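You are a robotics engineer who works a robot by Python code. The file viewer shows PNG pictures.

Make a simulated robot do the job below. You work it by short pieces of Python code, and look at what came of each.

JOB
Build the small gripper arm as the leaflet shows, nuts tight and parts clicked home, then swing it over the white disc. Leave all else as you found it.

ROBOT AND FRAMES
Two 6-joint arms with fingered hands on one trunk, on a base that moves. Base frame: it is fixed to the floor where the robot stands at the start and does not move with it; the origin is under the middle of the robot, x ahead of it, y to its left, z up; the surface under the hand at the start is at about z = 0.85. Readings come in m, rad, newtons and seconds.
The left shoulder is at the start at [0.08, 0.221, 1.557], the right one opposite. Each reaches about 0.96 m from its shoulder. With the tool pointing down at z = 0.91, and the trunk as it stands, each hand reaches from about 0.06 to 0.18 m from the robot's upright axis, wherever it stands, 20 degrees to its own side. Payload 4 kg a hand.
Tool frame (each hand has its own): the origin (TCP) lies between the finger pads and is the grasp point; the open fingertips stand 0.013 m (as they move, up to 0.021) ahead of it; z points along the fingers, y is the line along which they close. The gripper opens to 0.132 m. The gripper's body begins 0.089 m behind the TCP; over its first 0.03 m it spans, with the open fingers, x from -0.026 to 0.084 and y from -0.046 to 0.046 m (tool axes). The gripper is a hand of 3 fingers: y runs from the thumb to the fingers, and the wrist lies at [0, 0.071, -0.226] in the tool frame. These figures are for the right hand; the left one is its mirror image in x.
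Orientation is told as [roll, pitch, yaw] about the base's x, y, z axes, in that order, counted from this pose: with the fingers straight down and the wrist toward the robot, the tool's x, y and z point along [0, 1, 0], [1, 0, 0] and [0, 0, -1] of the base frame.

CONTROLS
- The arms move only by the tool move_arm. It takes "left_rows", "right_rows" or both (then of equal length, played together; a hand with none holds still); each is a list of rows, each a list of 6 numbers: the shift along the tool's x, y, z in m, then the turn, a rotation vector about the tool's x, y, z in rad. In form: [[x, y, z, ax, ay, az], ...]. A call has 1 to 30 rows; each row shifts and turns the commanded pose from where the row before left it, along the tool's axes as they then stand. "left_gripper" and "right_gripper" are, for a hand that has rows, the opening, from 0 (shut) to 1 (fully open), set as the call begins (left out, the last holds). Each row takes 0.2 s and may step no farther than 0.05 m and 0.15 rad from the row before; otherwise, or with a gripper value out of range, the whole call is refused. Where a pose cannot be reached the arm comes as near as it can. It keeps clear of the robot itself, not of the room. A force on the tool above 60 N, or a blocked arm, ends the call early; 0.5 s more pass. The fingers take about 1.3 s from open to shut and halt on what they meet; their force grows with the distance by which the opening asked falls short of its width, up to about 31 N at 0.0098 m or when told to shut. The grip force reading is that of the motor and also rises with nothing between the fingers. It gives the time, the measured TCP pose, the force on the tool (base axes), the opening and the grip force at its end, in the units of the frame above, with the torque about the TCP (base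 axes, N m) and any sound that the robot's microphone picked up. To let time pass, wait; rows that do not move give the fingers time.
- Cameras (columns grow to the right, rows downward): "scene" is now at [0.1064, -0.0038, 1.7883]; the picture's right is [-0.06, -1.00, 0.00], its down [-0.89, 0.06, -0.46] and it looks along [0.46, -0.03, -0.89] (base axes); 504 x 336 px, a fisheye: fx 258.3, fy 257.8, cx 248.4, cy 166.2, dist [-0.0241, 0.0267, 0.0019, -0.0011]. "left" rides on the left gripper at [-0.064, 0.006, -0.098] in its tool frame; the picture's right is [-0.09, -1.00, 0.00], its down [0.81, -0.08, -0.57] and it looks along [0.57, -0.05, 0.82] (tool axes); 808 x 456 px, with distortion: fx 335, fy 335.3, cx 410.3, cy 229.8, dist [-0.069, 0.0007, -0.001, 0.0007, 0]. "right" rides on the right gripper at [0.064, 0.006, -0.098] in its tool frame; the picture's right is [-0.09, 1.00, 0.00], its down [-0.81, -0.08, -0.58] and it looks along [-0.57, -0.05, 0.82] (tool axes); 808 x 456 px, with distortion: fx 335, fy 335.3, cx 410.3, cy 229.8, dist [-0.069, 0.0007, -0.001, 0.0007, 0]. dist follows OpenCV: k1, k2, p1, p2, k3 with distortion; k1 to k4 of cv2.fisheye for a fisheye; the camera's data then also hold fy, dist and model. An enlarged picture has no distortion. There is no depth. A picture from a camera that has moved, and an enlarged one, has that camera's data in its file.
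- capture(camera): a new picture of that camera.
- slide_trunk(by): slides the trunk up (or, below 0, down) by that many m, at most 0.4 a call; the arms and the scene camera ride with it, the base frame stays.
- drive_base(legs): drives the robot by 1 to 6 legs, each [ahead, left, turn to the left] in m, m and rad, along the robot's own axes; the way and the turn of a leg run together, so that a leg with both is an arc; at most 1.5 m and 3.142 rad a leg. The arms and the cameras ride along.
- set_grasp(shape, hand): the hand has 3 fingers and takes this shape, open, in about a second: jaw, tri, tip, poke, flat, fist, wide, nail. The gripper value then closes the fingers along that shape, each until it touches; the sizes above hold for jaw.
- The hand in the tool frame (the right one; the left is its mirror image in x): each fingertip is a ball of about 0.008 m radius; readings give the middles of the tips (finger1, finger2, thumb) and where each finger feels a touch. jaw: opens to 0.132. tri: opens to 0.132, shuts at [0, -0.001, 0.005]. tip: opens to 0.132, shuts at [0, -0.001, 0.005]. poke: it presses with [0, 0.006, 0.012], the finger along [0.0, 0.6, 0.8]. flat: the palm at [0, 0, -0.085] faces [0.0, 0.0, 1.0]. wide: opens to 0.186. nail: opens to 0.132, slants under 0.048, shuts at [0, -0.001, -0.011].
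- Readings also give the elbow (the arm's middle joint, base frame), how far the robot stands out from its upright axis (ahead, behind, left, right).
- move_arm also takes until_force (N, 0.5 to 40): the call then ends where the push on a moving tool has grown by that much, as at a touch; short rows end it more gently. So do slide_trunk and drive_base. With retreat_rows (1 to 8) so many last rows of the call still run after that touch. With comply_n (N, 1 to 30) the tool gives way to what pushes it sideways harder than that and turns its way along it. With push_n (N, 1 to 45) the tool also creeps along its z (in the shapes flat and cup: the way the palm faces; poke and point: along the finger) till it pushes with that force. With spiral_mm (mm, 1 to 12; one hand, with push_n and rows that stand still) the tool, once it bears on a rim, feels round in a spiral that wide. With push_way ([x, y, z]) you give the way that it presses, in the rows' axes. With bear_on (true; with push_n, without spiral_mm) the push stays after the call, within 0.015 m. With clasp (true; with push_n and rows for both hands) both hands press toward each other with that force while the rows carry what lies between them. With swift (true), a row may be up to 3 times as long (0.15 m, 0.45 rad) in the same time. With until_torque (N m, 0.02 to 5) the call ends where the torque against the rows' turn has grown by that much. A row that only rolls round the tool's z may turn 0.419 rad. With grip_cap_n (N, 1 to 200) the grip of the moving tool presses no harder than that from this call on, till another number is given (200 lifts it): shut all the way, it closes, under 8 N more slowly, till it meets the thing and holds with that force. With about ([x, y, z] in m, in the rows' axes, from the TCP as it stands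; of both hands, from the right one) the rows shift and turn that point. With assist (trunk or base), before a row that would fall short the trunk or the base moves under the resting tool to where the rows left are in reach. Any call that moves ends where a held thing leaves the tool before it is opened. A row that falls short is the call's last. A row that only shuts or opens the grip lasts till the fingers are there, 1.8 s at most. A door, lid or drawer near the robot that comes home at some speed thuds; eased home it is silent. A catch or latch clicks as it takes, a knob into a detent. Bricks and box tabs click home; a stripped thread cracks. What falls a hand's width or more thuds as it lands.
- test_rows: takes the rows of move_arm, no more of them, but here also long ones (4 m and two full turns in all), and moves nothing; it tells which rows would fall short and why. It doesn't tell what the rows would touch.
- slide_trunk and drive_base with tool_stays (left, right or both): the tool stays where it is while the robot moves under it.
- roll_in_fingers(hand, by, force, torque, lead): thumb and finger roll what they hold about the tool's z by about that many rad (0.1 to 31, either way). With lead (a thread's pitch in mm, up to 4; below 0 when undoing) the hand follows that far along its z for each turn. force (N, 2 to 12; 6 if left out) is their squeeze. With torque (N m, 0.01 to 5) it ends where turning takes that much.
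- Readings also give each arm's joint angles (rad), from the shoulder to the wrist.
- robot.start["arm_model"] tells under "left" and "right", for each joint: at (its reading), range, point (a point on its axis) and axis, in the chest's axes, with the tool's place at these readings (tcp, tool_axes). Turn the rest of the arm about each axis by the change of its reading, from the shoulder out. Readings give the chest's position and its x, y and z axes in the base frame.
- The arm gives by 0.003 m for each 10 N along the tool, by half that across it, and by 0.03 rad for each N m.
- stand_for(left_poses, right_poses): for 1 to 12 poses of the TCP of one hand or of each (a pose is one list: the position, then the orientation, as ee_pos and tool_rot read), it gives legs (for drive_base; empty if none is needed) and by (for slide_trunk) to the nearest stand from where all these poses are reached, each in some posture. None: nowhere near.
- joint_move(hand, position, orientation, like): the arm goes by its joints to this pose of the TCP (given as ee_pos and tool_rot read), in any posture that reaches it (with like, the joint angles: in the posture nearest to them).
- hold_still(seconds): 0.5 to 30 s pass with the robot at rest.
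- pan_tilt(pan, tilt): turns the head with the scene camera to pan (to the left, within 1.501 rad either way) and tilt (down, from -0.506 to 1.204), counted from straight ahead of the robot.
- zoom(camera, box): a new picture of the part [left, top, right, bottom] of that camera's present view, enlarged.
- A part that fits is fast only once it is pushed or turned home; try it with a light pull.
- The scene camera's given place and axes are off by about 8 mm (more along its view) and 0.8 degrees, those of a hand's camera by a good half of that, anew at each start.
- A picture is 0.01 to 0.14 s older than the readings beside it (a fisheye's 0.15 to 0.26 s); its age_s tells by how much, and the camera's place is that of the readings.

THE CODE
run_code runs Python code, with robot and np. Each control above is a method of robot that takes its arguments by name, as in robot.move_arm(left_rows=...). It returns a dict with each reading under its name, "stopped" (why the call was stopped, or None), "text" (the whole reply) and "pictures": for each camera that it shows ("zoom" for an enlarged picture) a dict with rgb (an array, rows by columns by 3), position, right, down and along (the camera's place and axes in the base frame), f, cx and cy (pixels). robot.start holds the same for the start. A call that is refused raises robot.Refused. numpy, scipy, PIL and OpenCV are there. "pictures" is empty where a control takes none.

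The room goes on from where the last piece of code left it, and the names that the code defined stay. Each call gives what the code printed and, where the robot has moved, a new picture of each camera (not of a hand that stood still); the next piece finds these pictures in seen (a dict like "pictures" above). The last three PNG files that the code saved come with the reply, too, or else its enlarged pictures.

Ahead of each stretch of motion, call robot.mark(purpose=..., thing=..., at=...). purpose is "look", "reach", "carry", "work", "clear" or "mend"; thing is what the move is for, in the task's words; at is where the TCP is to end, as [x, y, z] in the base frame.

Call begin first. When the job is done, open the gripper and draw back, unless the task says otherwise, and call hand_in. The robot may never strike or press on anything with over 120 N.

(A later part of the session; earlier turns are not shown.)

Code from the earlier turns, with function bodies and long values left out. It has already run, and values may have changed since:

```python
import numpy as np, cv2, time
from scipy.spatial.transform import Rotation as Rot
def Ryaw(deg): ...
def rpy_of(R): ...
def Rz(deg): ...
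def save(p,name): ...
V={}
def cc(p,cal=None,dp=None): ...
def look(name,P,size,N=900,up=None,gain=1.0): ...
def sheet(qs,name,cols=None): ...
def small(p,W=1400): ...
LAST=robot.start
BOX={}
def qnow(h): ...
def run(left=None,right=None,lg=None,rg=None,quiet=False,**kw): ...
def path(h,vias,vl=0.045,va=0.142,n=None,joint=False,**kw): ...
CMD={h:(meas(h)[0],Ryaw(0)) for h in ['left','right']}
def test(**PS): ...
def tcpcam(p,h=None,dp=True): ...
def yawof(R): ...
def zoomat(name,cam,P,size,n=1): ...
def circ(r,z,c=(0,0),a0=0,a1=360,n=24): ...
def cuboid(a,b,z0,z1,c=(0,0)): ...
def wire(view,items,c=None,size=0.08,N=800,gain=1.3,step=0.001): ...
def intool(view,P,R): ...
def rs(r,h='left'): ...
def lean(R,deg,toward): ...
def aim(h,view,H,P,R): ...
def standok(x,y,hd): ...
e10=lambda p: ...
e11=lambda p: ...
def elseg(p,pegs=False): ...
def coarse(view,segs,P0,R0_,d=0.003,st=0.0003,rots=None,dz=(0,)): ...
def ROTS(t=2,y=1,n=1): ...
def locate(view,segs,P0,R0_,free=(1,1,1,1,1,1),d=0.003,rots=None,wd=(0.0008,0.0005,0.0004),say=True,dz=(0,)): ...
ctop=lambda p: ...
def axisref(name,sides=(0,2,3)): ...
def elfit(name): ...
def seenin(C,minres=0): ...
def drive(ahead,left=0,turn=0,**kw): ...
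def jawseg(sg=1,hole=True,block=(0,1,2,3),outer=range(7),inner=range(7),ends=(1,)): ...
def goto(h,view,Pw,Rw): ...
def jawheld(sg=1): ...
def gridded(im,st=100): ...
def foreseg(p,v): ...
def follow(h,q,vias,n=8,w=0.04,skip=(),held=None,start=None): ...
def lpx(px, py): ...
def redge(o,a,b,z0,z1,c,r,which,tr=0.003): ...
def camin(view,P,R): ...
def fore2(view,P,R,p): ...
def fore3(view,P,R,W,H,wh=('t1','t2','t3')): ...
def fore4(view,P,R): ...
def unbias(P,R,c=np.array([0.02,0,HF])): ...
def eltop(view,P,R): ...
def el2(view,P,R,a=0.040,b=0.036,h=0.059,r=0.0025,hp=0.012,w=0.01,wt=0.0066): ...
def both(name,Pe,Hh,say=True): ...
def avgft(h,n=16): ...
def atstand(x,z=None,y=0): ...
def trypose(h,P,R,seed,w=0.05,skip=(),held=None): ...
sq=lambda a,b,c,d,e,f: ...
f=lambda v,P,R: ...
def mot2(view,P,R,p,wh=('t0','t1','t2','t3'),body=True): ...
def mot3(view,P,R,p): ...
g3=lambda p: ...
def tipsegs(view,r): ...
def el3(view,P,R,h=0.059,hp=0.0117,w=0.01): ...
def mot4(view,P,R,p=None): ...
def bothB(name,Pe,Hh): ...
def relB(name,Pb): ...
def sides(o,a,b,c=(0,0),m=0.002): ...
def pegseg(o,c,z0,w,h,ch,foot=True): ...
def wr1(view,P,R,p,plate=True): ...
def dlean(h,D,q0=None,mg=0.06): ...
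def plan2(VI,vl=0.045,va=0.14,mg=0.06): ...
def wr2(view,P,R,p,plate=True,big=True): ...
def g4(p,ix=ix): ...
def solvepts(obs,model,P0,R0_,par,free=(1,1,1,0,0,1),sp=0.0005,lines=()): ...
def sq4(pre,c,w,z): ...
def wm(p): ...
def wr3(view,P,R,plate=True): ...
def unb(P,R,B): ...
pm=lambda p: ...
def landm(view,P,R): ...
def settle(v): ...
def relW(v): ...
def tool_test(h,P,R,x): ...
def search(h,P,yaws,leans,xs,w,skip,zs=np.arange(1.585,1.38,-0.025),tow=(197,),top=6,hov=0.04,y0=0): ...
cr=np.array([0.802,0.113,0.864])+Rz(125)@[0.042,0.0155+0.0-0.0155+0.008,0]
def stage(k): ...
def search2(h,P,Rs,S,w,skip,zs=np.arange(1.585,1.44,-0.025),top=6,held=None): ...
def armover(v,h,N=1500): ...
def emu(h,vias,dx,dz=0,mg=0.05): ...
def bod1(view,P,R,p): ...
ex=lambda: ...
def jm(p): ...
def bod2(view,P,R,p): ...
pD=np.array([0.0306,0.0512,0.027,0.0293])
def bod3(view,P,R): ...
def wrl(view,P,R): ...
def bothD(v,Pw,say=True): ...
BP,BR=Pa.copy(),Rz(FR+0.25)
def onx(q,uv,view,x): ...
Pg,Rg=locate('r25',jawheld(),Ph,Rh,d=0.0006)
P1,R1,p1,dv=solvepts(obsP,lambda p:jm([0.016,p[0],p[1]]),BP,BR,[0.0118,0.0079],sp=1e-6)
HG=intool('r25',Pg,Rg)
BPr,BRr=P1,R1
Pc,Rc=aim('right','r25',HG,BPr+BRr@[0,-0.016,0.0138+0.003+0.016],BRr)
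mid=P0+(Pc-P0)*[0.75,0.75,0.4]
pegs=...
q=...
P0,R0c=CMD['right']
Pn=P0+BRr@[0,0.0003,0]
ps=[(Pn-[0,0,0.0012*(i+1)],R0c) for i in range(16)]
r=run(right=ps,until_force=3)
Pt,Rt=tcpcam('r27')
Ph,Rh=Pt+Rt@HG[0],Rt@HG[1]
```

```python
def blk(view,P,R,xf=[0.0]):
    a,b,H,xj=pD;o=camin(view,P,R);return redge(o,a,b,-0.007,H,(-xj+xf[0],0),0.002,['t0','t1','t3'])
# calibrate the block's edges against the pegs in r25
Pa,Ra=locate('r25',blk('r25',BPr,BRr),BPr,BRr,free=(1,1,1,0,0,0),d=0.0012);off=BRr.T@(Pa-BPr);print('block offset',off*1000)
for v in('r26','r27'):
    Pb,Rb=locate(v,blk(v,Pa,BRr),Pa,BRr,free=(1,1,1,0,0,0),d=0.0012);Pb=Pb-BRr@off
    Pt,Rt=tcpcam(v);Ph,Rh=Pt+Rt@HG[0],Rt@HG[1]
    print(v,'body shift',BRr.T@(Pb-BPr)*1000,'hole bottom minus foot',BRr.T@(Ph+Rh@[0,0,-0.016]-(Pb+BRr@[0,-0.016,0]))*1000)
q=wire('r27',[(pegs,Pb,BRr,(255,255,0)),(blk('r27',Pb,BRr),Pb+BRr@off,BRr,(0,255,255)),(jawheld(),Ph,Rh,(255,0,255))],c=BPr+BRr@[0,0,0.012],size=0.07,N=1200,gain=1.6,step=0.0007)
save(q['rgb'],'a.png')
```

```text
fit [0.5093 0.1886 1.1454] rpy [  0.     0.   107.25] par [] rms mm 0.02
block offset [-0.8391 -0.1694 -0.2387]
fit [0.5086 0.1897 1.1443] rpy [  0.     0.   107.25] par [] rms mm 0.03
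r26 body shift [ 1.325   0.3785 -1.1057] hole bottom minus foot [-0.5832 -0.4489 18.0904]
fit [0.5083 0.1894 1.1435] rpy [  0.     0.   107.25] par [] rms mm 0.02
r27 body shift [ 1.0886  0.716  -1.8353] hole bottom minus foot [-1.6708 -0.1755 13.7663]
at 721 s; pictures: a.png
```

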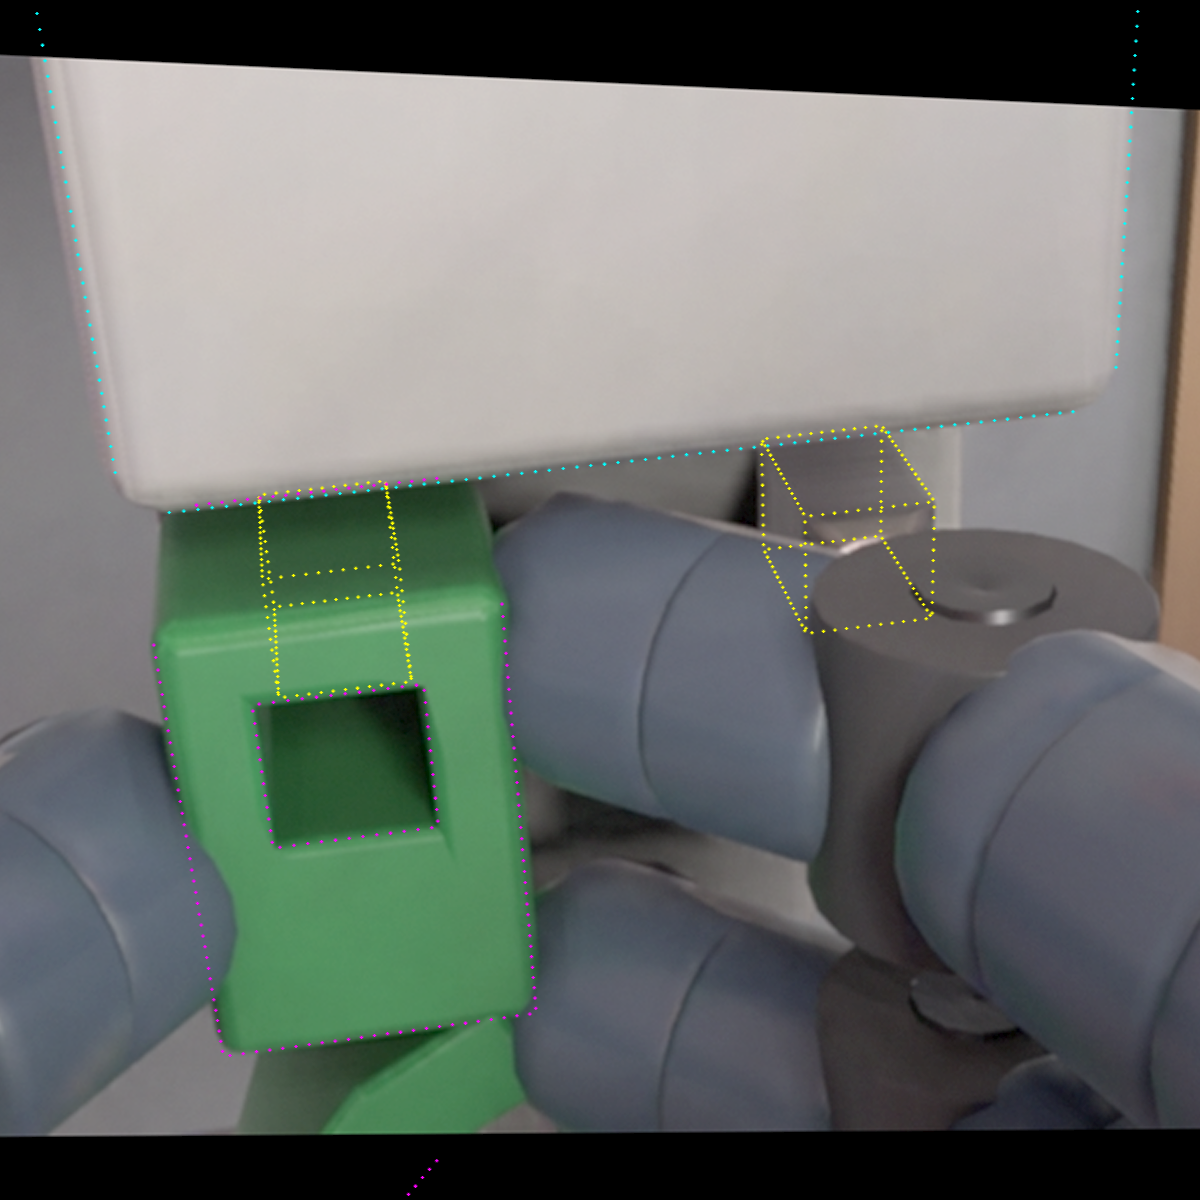

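```python
CMD['right']=(np.r_[CMD['right'][0][:2],1.1722+0.0005],CMD['right'][1]);P0,R0c=CMD['right']
Pn=P0+BRr@[0.0016,0,0]
ps=[(P0+(Pn-P0)*0.7,R0c),(Pn-[0,0,0.0004],R0c)]+[(Pn-[0,0,0.0004+0.0012*(i+1)],R0c) for i in range(14)]
r=run(right=ps,until_force=4);rs(r,'right')
def jawrel(v,show=True):
    Pb,Rb=locate(v,blk(v,Pa,BRr),Pa-[0,0,0.001],BRr,free=(1,1,1,0,0,0),d=0.0018,say=False);Pb=Pb-BRr@off
    Pt,Rt=tcpcam(v);Ph,Rh=Pt+Rt@HG[0],Rt@HG[1]
    print(v,'body shift',BRr.T@(Pb-BPr)*1000,'hole bottom minus foot',BRr.T@(Ph+Rh@[0,0,-0.016]-(Pb+BRr@[0,-0.016,0]))*1000)
    q=wire(v,[(pegs,Pb,BRr,(255,255,0)),(blk(v,Pb,BRr),Pb+BRr@off,BRr,(0,255,255)),(jawheld(),Ph,Rh,(255,0,255))],c=BPr+BRr@[0.01,0,0.012],size=0.09,N=1100,gain=1.6,step=0.0007)
    save(q['rgb'],'a.png')
zoomat('r28','right',BPr+BRr@[0,0,0.012],0.06,n=1);settle('r28');jawrel('r28')
```

```text
t=724.3 stopped: stopped in row 14 (right hand): the force on the tool changed by as much as was asked; the commanded pose now lies on the row's line, as far along as the tool got {'right_touch': [[0.0106, 0.0081, 0.0036], [-0.0114, 0.008, 0.0039], [-0.0001, -0.0098, 0.004]], "right joints allow a turn about the tool's z of": [0.698, -0.524], 'heard': 'snap', 'stopped in row 14 (right hand)': "the force on the tool changed by as much as was asked; the commanded pose now lies on the row's line, as far along as the tool got"}
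  right [0.5205 0.2017 1.1615] [  -2.41   -3.72 -164.32] err mm [1.9 0.1 6. ] F [0.9, -2.6, -0.5] M [0.0, 0.01, 0.03] w 0.0156 grip 31.4 q [-0.98  0.39  1.8  -0.37 -1.64 -2.55] chest z 1.5586
t 724.3 z [0.5205, 0.2017, 1.1615] F [0.9, -2.6, -0.5] mean None M [0.0, 0.01, 0.03] heard snap stopped in row 14 (right hand): the force on the tool change
r28 body shift [ 1.2483  1.0208 -0.8346] hole bottom minus foot [-0.8234 -0.3431  1.6865]
at 724 s; pictures: scene, right, a.png
```

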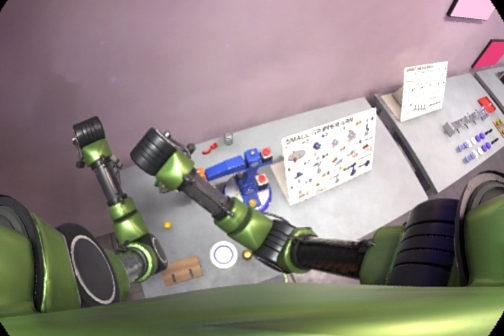

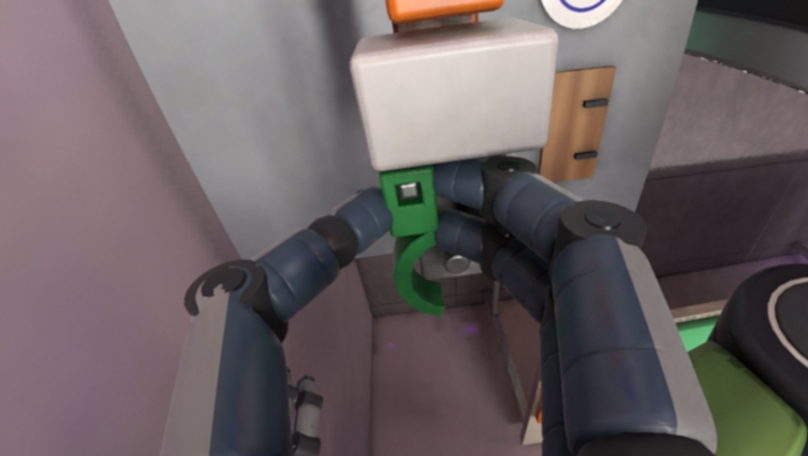

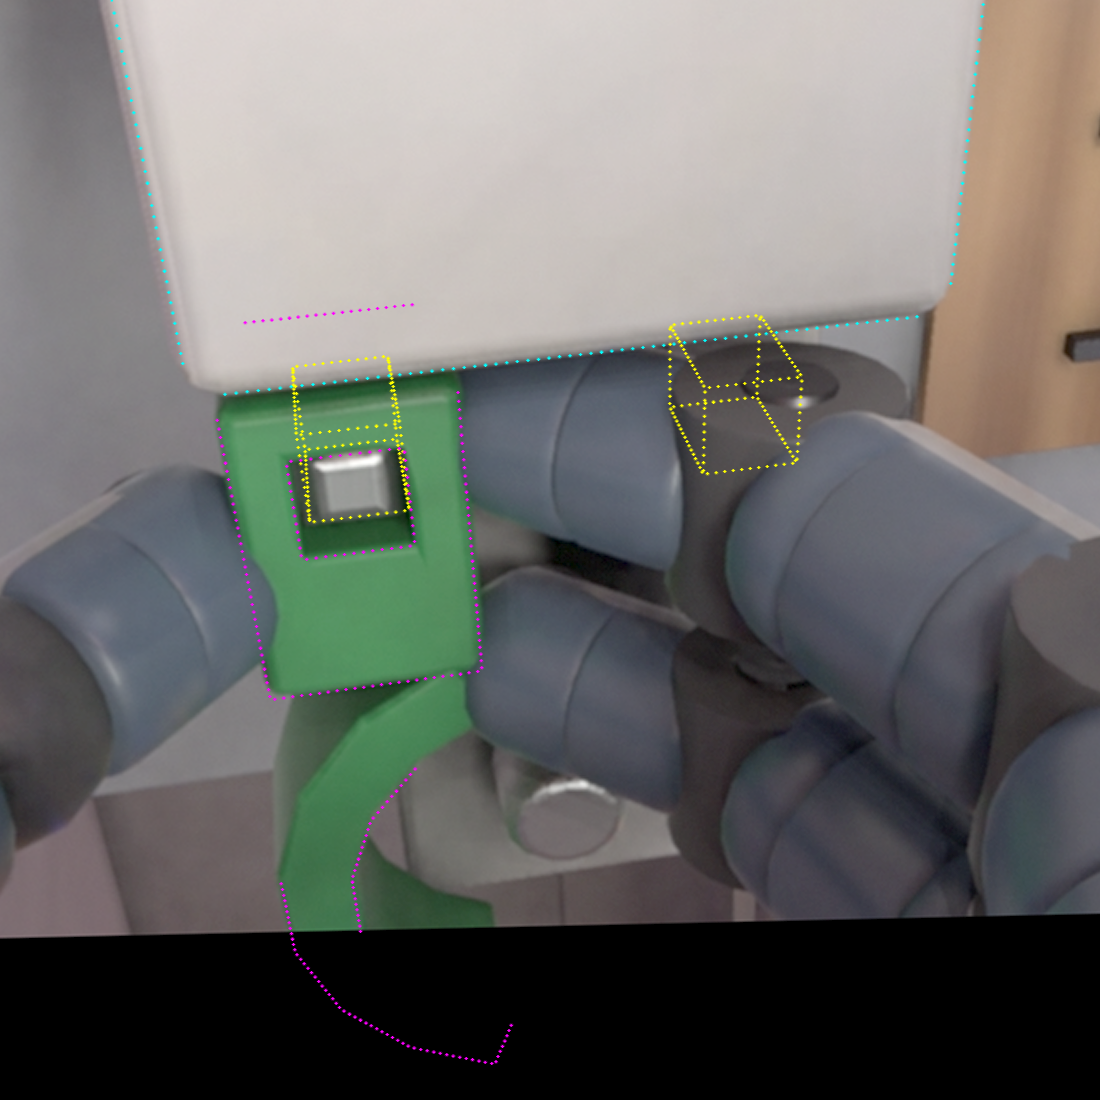

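```python
robot.mark(purpose='work',thing='light pull on the green jaw',at=[0.52,0.202,1.164])
CMD['right']=(np.r_[CMD['right'][0][:2],1.1615+0.0005],CMD['right'][1]);P0,R0c=CMD['right']
Pn=P0+BRr@[-0.0004,0,0]
ps=[(Pn+[0,0,0.0015],R0c),(Pn+[0,0,0.003],R0c)]+[(Pn+[0,0,0.003],R0c)]*3
r=run(right=ps);rs(r,'right')
zoomat('r29','right',BPr+BRr@[0.015,0,0.012],0.07,n=1);settle('r29');jawrel('r29')
```

```text
t=725.4 stopped: None {'left_mean force': [0.16, -0.07, -0.29], 'right_mean force': [0.32, -1.96, -4.86], 'right_touch': [[0.011, 0.008, 0.0038], [-0.0112, 0.0082, 0.0035], [0.0, -0.0101, 0.0033]], "right joints allow a turn about the tool's z of": [0.698, -0.524]}
  right [0.5189 0.2012 1.1613] [  -2.41   -3.72 -164.32] err mm [ 0.2 -0.  -3.7] F [-0.1, -1.5, -6.7] M [-0.01, -0.02, -0.04] w 0.0156 grip 30.9 q [-0.98  0.39  1.8  -0.37 -1.65 -2.55] chest z 1.5586
t 725.4 z [0.5189, 0.2012, 1.1613] F [-0.1, -1.5, -6.7] mean [0.32, -1.96, -4.86] M [-0.01, -0.02, -0.04] heard None 
r29 body shift [ 0.4983  1.6827 -1.2221] hole bottom minus foot [-0.7883 -0.379   2.44  ]
at 725 s; pictures: scene, a.png
```

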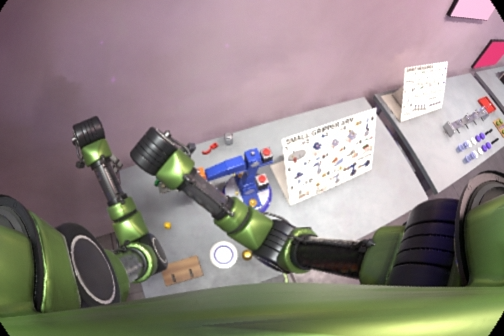

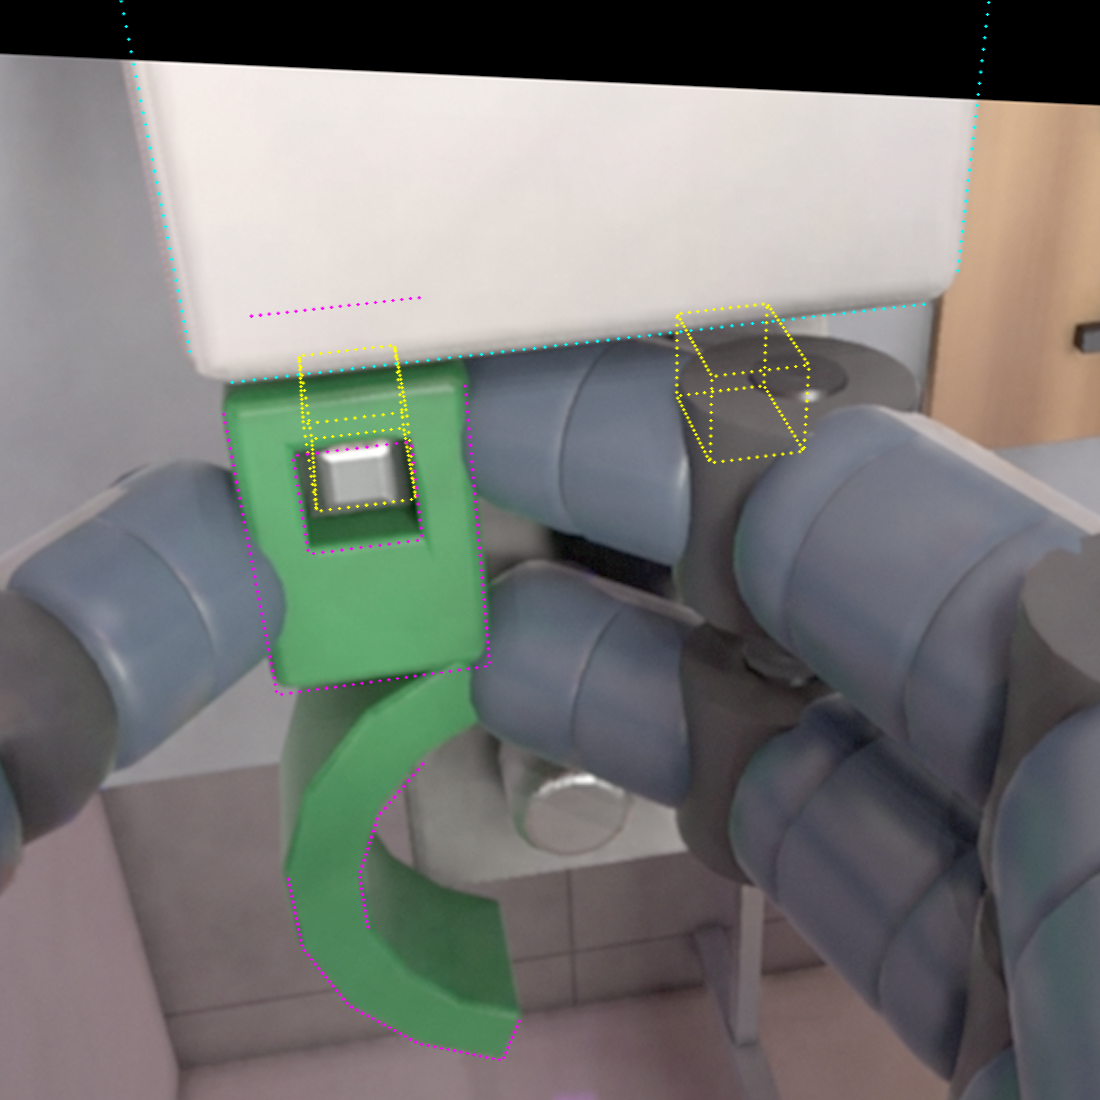

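```python
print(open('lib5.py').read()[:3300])
for k,v in BOX.items():print(k,v)
print(LAST['robot x, y, heading'],LAST['chest position'],CMD['left'][0],yawof(CMD['left'][1]),qnow('left'))
```

```text
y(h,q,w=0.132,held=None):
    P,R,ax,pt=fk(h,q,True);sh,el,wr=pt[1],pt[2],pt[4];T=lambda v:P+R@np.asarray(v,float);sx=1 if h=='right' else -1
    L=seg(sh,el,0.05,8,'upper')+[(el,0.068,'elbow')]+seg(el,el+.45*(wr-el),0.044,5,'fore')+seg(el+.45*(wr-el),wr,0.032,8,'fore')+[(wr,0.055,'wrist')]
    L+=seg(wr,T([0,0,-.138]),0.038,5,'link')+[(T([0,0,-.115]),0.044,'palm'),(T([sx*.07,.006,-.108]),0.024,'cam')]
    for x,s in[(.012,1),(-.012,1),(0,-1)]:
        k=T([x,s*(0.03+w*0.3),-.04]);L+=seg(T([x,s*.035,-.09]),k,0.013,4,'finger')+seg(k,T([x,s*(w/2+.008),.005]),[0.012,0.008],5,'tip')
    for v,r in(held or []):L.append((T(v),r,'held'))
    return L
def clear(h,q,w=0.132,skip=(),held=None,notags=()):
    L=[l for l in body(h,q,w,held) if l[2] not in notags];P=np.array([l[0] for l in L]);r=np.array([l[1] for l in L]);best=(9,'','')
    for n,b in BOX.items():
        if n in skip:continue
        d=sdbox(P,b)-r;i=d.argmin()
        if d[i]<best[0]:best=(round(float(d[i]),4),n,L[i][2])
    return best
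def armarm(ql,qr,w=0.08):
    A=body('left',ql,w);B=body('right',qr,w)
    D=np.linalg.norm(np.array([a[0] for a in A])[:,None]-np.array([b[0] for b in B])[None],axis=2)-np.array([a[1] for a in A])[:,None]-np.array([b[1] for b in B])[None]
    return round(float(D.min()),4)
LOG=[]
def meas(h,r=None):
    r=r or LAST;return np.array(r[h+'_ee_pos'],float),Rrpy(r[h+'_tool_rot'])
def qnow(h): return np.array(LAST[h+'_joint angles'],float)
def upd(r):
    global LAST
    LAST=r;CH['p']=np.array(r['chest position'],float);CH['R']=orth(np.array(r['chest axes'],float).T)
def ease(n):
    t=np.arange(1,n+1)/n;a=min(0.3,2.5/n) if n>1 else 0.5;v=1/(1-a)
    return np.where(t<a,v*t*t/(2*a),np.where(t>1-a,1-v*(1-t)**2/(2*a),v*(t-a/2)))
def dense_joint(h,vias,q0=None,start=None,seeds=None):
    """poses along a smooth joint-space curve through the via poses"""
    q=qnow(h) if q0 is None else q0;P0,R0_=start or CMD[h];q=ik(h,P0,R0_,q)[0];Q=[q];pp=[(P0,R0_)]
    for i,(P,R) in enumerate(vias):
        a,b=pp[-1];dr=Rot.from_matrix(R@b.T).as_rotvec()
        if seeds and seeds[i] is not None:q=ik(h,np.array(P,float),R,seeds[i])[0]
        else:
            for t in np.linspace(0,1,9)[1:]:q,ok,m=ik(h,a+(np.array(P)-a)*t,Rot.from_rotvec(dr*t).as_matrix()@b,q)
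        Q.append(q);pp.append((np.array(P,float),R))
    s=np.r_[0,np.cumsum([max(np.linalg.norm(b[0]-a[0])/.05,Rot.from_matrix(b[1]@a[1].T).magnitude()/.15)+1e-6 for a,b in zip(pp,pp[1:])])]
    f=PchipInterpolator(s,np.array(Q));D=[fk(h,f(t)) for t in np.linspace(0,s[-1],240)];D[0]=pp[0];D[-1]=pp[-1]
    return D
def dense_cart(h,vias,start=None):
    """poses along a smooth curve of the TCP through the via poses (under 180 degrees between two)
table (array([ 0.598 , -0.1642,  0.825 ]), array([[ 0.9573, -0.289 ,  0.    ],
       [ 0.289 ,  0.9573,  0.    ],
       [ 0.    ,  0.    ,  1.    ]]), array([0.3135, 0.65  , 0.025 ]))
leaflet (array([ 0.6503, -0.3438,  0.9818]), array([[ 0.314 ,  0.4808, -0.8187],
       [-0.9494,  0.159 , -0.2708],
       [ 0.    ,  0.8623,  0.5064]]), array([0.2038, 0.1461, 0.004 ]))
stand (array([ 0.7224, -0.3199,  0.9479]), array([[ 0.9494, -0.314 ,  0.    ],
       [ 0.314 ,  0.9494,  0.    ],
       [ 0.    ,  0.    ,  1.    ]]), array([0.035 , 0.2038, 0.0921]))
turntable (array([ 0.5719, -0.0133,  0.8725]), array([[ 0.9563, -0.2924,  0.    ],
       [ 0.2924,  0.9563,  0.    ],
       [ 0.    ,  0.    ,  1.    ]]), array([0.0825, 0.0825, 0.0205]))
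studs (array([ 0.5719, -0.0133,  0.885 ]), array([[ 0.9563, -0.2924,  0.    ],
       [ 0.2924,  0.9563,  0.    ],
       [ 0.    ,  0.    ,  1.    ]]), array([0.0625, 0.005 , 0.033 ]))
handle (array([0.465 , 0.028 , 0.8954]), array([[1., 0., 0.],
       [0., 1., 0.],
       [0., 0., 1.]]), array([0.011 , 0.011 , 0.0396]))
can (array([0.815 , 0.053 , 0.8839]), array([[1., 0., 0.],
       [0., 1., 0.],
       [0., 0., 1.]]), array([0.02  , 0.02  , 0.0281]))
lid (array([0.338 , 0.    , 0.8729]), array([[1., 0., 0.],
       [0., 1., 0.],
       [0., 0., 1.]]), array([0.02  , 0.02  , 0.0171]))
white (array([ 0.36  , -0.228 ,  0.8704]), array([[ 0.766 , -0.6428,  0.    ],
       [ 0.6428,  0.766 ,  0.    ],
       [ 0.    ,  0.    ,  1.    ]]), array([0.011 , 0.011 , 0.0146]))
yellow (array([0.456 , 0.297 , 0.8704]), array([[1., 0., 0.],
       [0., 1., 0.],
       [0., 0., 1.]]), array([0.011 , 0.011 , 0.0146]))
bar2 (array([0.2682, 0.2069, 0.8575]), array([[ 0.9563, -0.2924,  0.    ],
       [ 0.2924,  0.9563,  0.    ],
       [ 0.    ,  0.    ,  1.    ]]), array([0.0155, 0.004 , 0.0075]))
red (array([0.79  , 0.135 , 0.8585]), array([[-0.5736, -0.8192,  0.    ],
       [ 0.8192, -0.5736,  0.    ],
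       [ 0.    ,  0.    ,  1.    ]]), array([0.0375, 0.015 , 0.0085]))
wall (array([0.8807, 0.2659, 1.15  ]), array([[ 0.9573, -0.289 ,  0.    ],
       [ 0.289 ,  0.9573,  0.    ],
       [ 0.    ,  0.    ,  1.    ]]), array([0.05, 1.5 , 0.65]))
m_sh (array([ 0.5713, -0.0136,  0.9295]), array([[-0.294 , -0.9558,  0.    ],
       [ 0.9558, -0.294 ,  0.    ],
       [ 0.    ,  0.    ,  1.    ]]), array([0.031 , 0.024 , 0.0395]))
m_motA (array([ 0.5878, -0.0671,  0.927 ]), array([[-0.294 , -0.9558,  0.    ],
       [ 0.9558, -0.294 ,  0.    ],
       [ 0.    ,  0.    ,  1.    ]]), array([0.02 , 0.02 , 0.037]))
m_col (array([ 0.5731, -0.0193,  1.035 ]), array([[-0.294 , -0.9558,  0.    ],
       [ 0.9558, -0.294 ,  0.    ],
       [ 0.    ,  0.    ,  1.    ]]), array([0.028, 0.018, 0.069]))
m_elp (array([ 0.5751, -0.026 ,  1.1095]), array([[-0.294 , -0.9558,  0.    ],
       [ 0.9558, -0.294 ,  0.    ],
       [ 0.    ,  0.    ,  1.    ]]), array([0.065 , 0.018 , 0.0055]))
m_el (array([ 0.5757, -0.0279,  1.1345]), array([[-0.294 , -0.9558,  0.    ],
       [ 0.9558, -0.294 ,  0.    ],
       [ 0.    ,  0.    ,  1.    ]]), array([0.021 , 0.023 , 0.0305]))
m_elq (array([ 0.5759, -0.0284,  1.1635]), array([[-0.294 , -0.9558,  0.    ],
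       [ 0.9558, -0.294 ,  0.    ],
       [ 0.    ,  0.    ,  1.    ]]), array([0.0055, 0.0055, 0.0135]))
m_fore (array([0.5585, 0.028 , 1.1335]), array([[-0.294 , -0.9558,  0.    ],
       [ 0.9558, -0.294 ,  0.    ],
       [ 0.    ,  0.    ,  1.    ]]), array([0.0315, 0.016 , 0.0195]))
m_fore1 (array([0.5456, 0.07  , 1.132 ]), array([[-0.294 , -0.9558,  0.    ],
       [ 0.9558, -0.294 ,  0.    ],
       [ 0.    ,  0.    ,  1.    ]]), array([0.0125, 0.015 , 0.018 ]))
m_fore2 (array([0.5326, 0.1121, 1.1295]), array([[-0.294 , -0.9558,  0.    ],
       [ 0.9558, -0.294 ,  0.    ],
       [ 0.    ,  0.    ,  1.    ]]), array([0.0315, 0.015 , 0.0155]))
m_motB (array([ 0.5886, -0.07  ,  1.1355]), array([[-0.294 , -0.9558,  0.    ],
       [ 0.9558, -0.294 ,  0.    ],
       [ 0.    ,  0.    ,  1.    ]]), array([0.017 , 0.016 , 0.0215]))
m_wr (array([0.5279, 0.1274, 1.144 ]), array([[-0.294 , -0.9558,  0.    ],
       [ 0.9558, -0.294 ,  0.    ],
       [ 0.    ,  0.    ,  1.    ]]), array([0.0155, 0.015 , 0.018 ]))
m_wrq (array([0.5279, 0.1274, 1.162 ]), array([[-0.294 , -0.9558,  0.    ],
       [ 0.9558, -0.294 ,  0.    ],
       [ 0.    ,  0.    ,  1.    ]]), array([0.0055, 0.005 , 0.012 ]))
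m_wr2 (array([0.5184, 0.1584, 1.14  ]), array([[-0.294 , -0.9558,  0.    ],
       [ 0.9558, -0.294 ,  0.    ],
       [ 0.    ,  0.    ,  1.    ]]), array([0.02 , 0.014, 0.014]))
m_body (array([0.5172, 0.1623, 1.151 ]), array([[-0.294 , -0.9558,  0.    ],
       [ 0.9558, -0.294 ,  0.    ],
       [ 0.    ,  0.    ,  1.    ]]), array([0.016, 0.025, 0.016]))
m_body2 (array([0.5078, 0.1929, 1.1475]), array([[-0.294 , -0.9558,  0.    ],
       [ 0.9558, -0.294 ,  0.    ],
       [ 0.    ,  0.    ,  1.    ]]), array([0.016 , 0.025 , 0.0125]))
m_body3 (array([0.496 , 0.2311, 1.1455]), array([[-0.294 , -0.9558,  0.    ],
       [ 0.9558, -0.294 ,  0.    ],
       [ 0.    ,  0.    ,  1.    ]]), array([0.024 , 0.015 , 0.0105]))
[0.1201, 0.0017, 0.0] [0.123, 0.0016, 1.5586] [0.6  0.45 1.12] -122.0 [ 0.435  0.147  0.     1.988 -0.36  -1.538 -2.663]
at 725 s; pictures: none, as the robot has not moved
```

```python
zoomat('s10','scene',[0.80,0.09,0.87],0.16,n=1)
sheet([look('s10',[0.80,0.09,0.87],0.2,700,gain=1.2),look('l54',[0.80,0.09,0.87],0.2,700,gain=1.2)],'a.png')
print(cr)
S_=[(0.19,0,0),(0.21,0,0),(0.23,0,0),(0.25,0,10),(0.22,0.05,0),(0.22,0.1,0),(0.2,0.1,-10)]
for s in S_:print(s,round(standok(*s),3))
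Rs=[((y,l,t),lean(Ryaw(y),l,t)) for y in(215,230,245) for l,t in((0,0),(10,17),(12,-30),(12,60))]
search2('left',cr,Rs,S_,0.02,('red',),top=12);print()
cn=np.array([0.817,0.053,0.895])
Rs=[((y,l,t),lean(Ryaw(y),l,t)) for y in(90,110,130,150,170) for l,t in((0,0),(8,-73),(8,17),(8,197))]
search2('right',cn,Rs,S_[:4],0.06,('can','red'),top=12);print()
```

```text
[0.7714 0.1428 0.864 ]
(0.19, 0, 0) 0.032
(0.21, 0, 0) 0.032
(0.23, 0, 0) 0.017
(0.25, 0, 10) 0.016
(0.22, 0.05, 0) -0.018
(0.22, 0.1, 0) -0.068
(0.2, 0.1, -10) -0.08
(0.028, 'l', (0.22, 0.1, 0), 1.585, (245, 12, 60), 'm_body', 'fore', 0.22, array([-0.4 ,  0.51,  0.62, -0.53, -1.19, -1.4 ]))
(0.0273, 'l', (0.25, 0, 10), 1.585, (230, 12, -30), 'can', 'finger', 0.12, array([-0.51,  0.55,  0.52, -0.77, -1.12, -1.64]))
(0.0273, 'l', (0.22, 0.1, 0), 1.56, (230, 12, -30), 'can', 'finger', 0.05, array([-0.5 ,  0.63,  0.45, -0.73, -1.23, -1.54]))
(0.0273, 'l', (0.2, 0.1, -10), 1.585, (230, 12, -30), 'can', 'finger', 0.05, array([-0.31,  0.58,  0.45, -0.75, -1.19, -1.51]))
(0.0263, 'l', (0.21, 0, 0), 1.585, (245, 10, 17), 'wall', 'palm', 0.17, array([-0.26,  0.53,  0.57, -0.64, -1.19, -1.52]))
(0.0263, 'l', (0.25, 0, 10), 1.585, (245, 10, 17), 'wall', 'palm', 0.15, array([-0.45,  0.54,  0.55, -0.64, -1.19, -1.5 ]))
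(0.0263, 'l', (0.22, 0.05, 0), 1.585, (245, 10, 17), 'wall', 'palm', 0.1, array([-0.36,  0.57,  0.5 , -0.63, -1.22, -1.43]))
(0.0263, 'l', (0.22, 0.1, 0), 1.585, (230, 10, 17), 'wall', 'palm', 0.11, array([-0.44,  0.57,  0.51, -0.63, -1.1 , -1.57]))
(0.0263, 'l', (0.22, 0.1, 0), 1.56, (245, 10, 17), 'wall', 'palm', 0.14, array([-0.44,  0.59,  0.54, -0.6 , -1.32, -1.4 ]))
(0.0263, 'l', (0.2, 0.1, -10), 1.585, (245, 10, 17), 'wall', 'palm', 0.14, array([-0.25,  0.55,  0.54, -0.61, -1.27, -1.38]))
(0.0239, 'l', (0.21, 0, 0), 1.585, (230, 12, -30), 'm_wrq', 'fore', 0.15, array([-0.31,  0.53,  0.55, -0.77, -1.12, -1.67]))
(0.0194, 'l', (0.23, 0, 0), 1.585, (245, 12, -30), 'can', 'finger', 0.12, array([-0.33,  0.54,  0.52, -0.77, -1.28, -1.44]))

(0.0287, 'r', (0.25, 0, 10), 1.585, (90, 8, 197), 'wall', 'wrist', 0.22, array([-0.47,  0.55,  0.62, -0.58, -1.53, -0.75]))
(0.0215, 'r', (0.25, 0, 10), 1.585, (110, 0, 0), 'wall', 'wrist', 0.12, array([-0.47,  0.61,  0.52, -0.67, -1.42, -1.07]))
(0.0214, 'r', (0.23, 0, 0), 1.535, (110, 8, -73), 'wall', 'wrist', 0.09, array([-0.56,  0.73,  0.49, -0.56, -1.38, -1.2 ]))
(0.0214, 'r', (0.25, 0, 10), 1.585, (110, 8, -73), 'wall', 'wrist', 0.3, array([-0.41,  0.52,  0.7 , -0.55, -1.4 , -1.18]))
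(0.0179, 'r', (0.21, 0, 0), 1.51, (110, 8, -73), 'm_elq', 'fore', 0.08, array([-0.54,  0.77,  0.48, -0.56, -1.4 , -1.24]))
(0.0153, 'r', (0.23, 0, 0), 1.56, (130, 8, -73), 'm_elq', 'fore', 0.17, array([-0.56,  0.64,  0.57, -0.61, -1.15, -1.45]))
(0.0142, 'r', (0.21, 0, 0), 1.585, (170, 0, 0), 'm_elq', 'fore', 0.05, array([-0.56,  0.65,  0.45, -0.74, -0.68, -1.92]))
(0.0138, 'r', (0.21, 0, 0), 1.56, (150, 0, 0), 'm_el', 'fore', 0.06, array([-0.58,  0.68,  0.46, -0.78, -0.96, -1.63]))
(0.0137, 'r', (0.23, 0, 0), 1.585, (150, 8, -73), 'm_el', 'fore', 0.19, array([-0.55,  0.58,  0.59, -0.63, -0.89, -1.7 ]))
(0.0126, 'r', (0.23, 0, 0), 1.51, (130, 8, 17), 'wall', 'palm', 0.05, array([-0.6 ,  0.78,  0.45, -0.67, -1.34, -1.52]))
(0.0125, 'r', (0.25, 0, 10), 1.585, (130, 8, 17), 'wall', 'palm', 0.06, array([-0.46,  0.64,  0.46, -0.69, -1.27, -1.42]))
(0.0125, 'r', (0.25, 0, 10), 1.585, (150, 8, 17), 'wall', 'palm', 0.34, array([-0.45,  0.49,  0.74, -0.65, -1.14, -1.78]))
at 725 s; pictures: a.png
```

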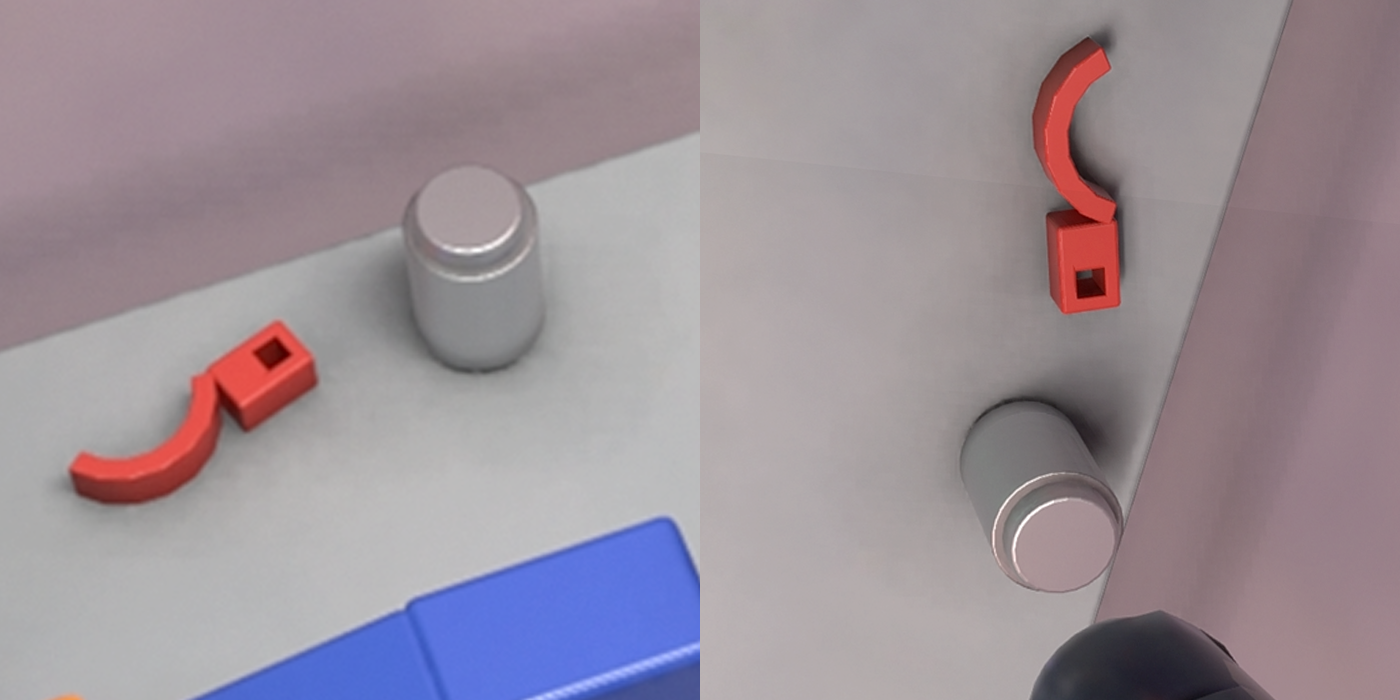

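```python
rp=BP+BR@[0.0425,0,0.005]
print([ (k,V[k]['rd']['clock']) for k in ['l54','l55','l56','l57','l58','l59','l60','l61','l62'] if k in V])
qs=[look(v,rp-BR@[0.015,0,0],0.09,600,gain=1.3) for v in('l61','l62','r29','r28')]
zoomat('l63','left',rp,0.1,n=1)
qs+=[look('l63',rp-BR@[0.015,0,0],0.12,600,gain=1.3),look('l60',rp-BR@[0.015,0,0],0.09,600,gain=1.3)]
sheet(qs,'a.png',3)
```

```text
[('l54', 681.7), ('l55', 687.5), ('l56', 689.8), ('l57', 692.3), ('l58', 698.5), ('l59', 699.9), ('l60', 701.8), ('l61', 703.3), ('l62', 706.8)]
at 725 s; pictures: a.png
```

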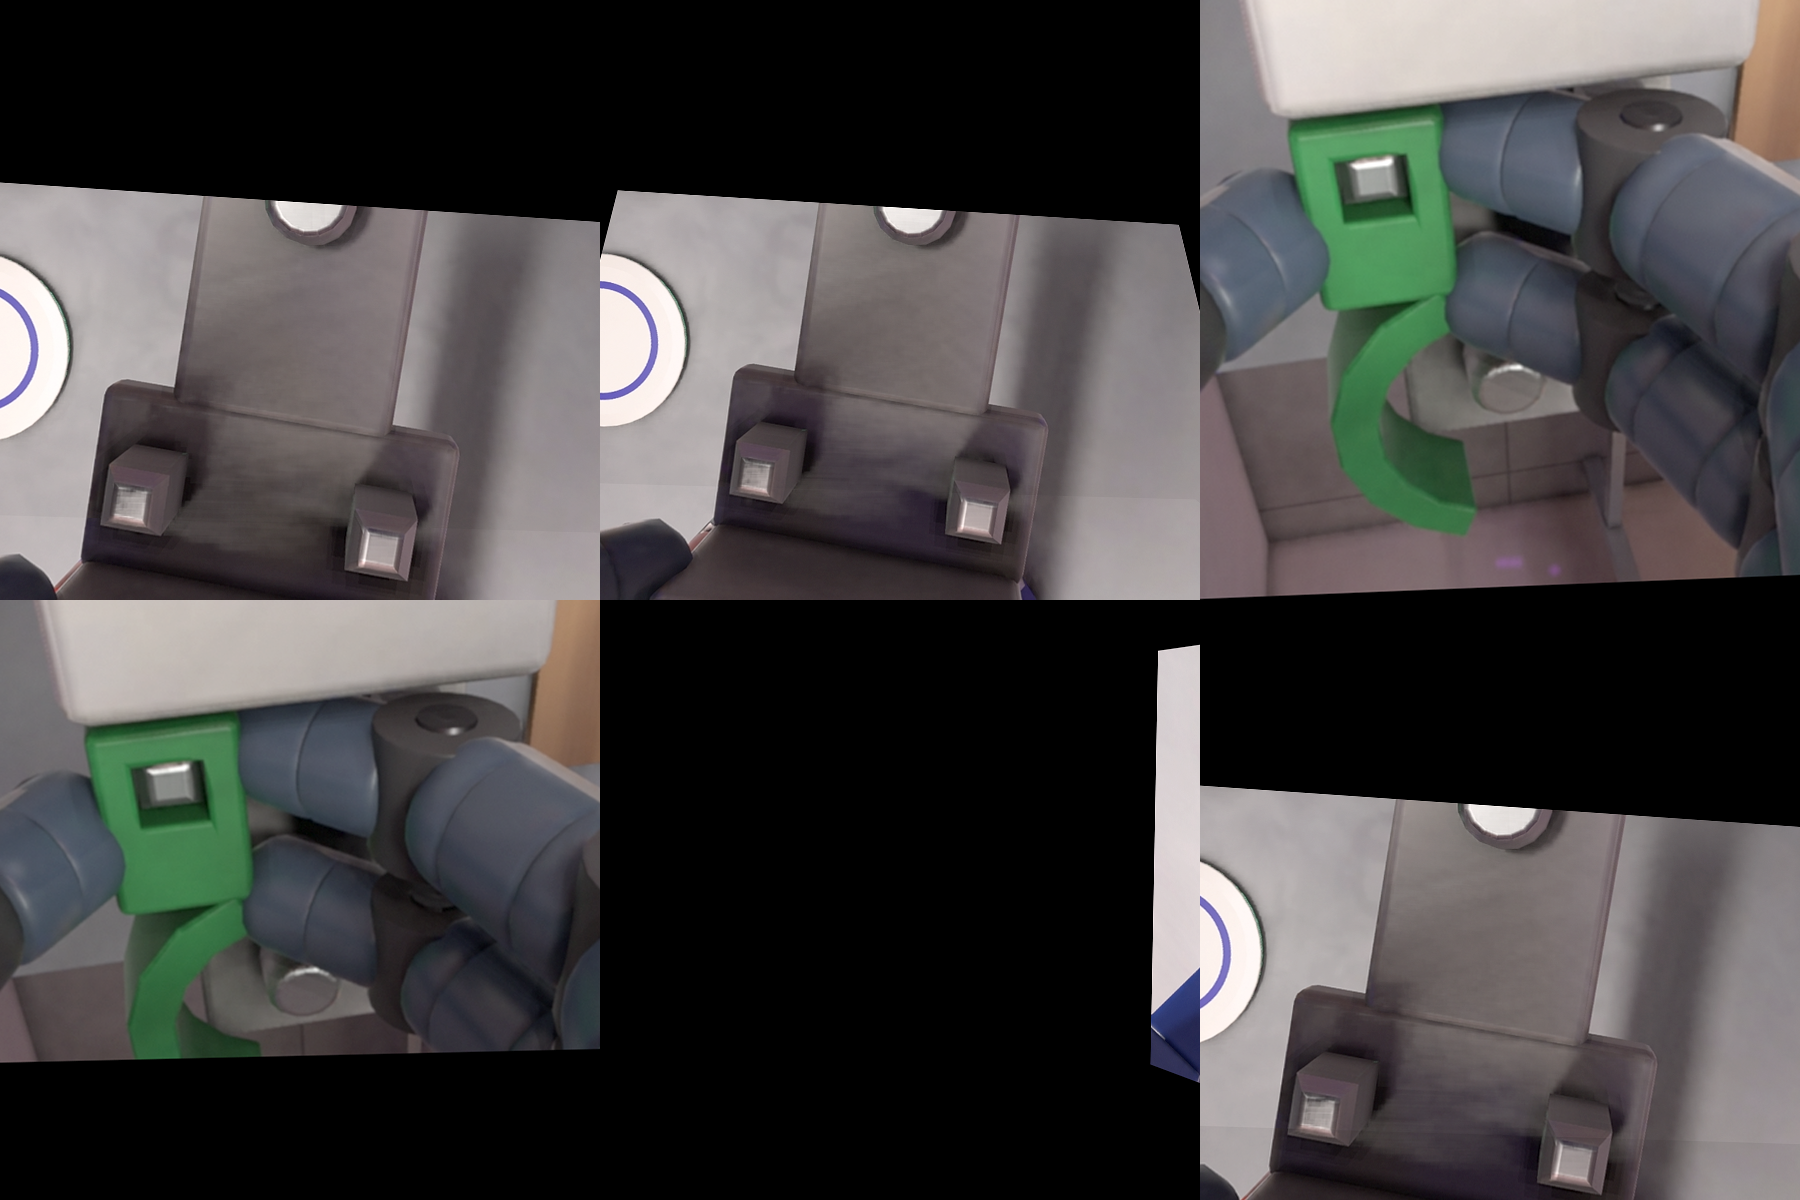

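```python
Pb29=BPr+BRr@[0.0005,0.0017,-0.0012]
def rpeg(x,r,h,ch=0.002):return circ(r,0,(x,0))+circ(r,h-ch,(x,0))+circ(r-0.0015,h,(x,0))
qs=[]
for v,P_ in(('l61',BP),('r29',Pb29)):
    for h in(0.008,0.011):
        qs.append(wire(v,[(rpeg(0.042,0.006,h),P_,BR,(255,255,0)),(pegs,P_,BR,(0,255,255))],c=P_+BR@[0.038,0,0.005],size=0.035,N=700,gain=1.5,step=0.0007))
sheet(qs,'a.png',2)
```

```text
at 725 s; pictures: a.png
```

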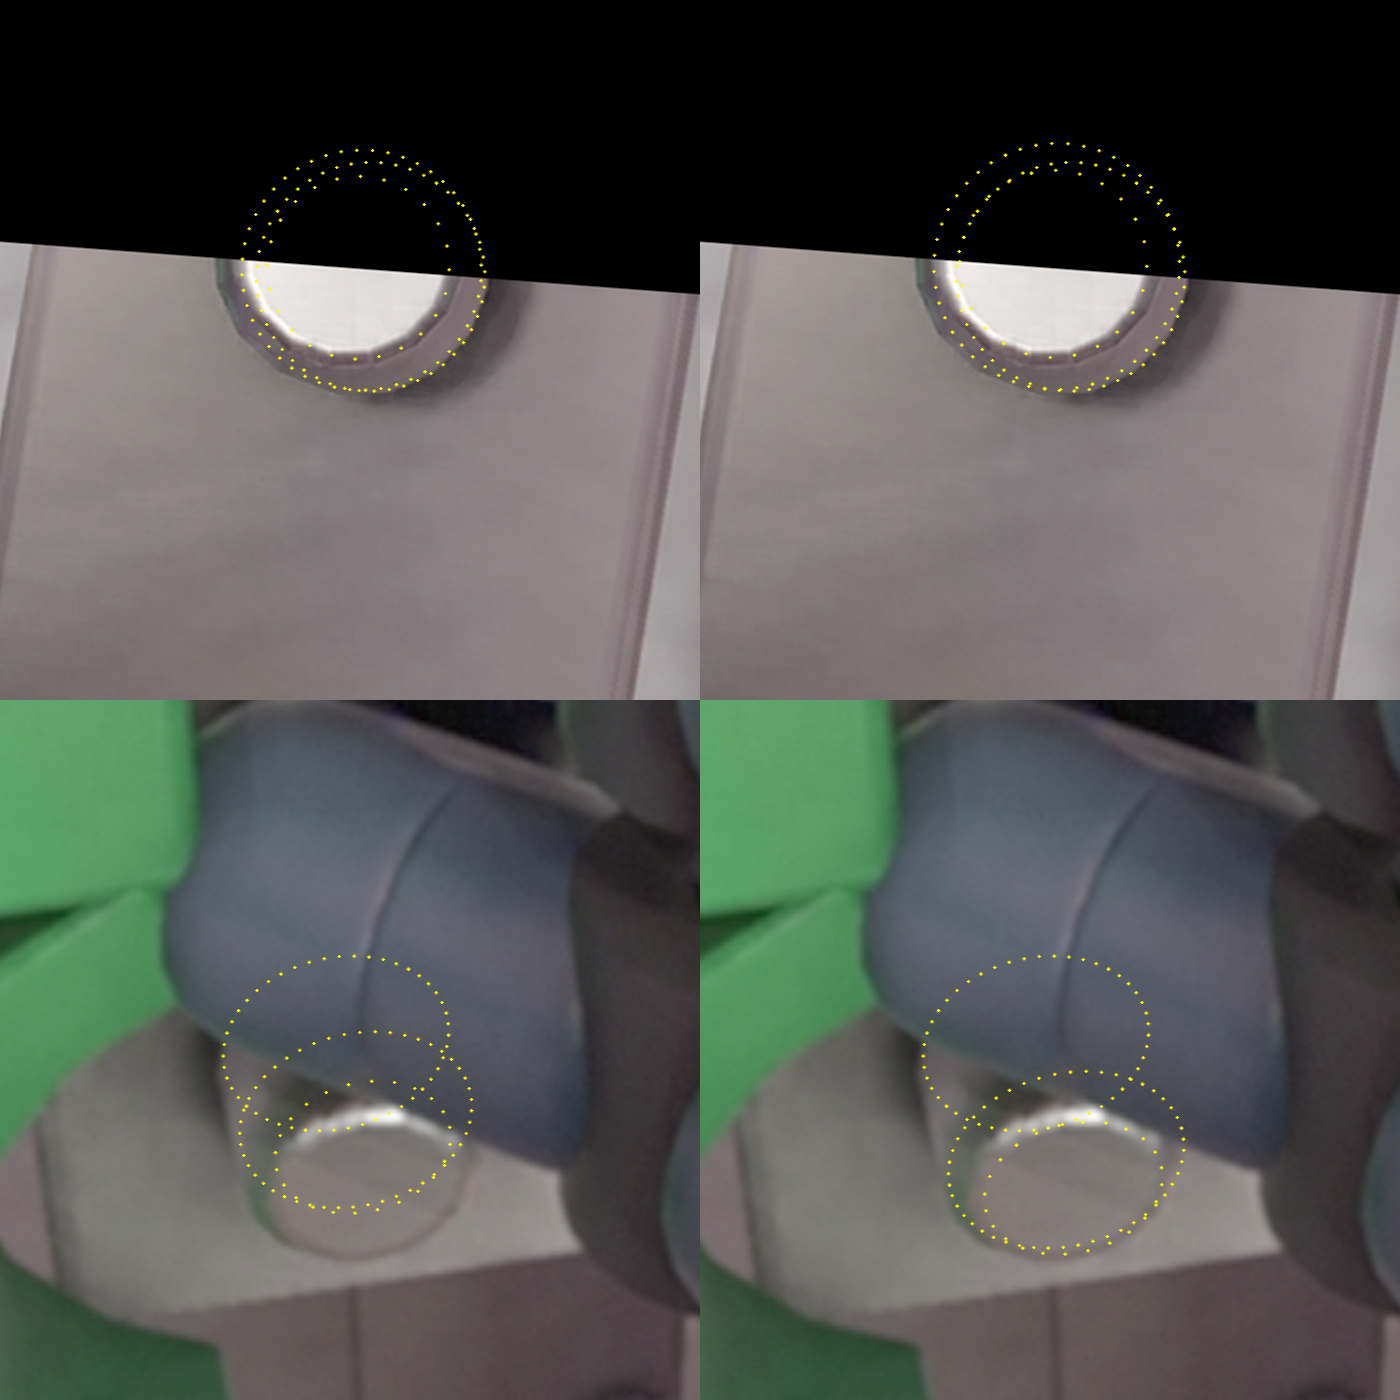

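```python
for s in [(0.22,0,0),(0.23,0,5),(0.24,0,10),(0.24,0,15),(0.23,-0.02,10),(0.24,-0.02,15)]:print(s,round(standok(*s),3))
# red jaw pose from stored left views
Rr0=Rz(125);Pr0=np.array([0.802,0.113,0.8635])
for v in('l27','l34','l45','l54'):
    try:
        P_,R_=locate(v,jawseg(-1),Pr0,Rr0,free=(1,1,0,0,0,1),d=0.006,rots=ROTS(0,3));print(v,cc(v)['position'])
    except Exception as e:print(v,e)
save(wire('l54',[(jawseg(-1),P_,R_)],size=0.12,N=800)['rgb'],'a.png')
```

```text
(0.22, 0, 0) 0.027
(0.23, 0, 5) 0.026
(0.24, 0, 10) 0.025
(0.24, 0, 15) 0.033
(0.23, -0.02, 10) 0.041
(0.24, -0.02, 15) 0.039
fit [0.8016 0.1138 0.8635] rpy [  0.     0.   126.78] par [] rms mm 0.09
l27 [0.5305 0.094  1.2573]
fit [0.802  0.1121 0.8635] rpy [  0.     0.   126.91] par [] rms mm 0.09
l34 [0.5313 0.0824 1.2873]
<string>:41: RuntimeWarning: divide by zero encountered in divide
<string>:41: RuntimeWarning: invalid value encountered in divide
l45 Residuals are not finite in the initial point.
fit [0.8023 0.1115 0.8635] rpy [  0.     0.   126.64] par [] rms mm 0.05
l54 [0.6168 0.1871 1.2951]
at 725 s; pictures: a.png
```

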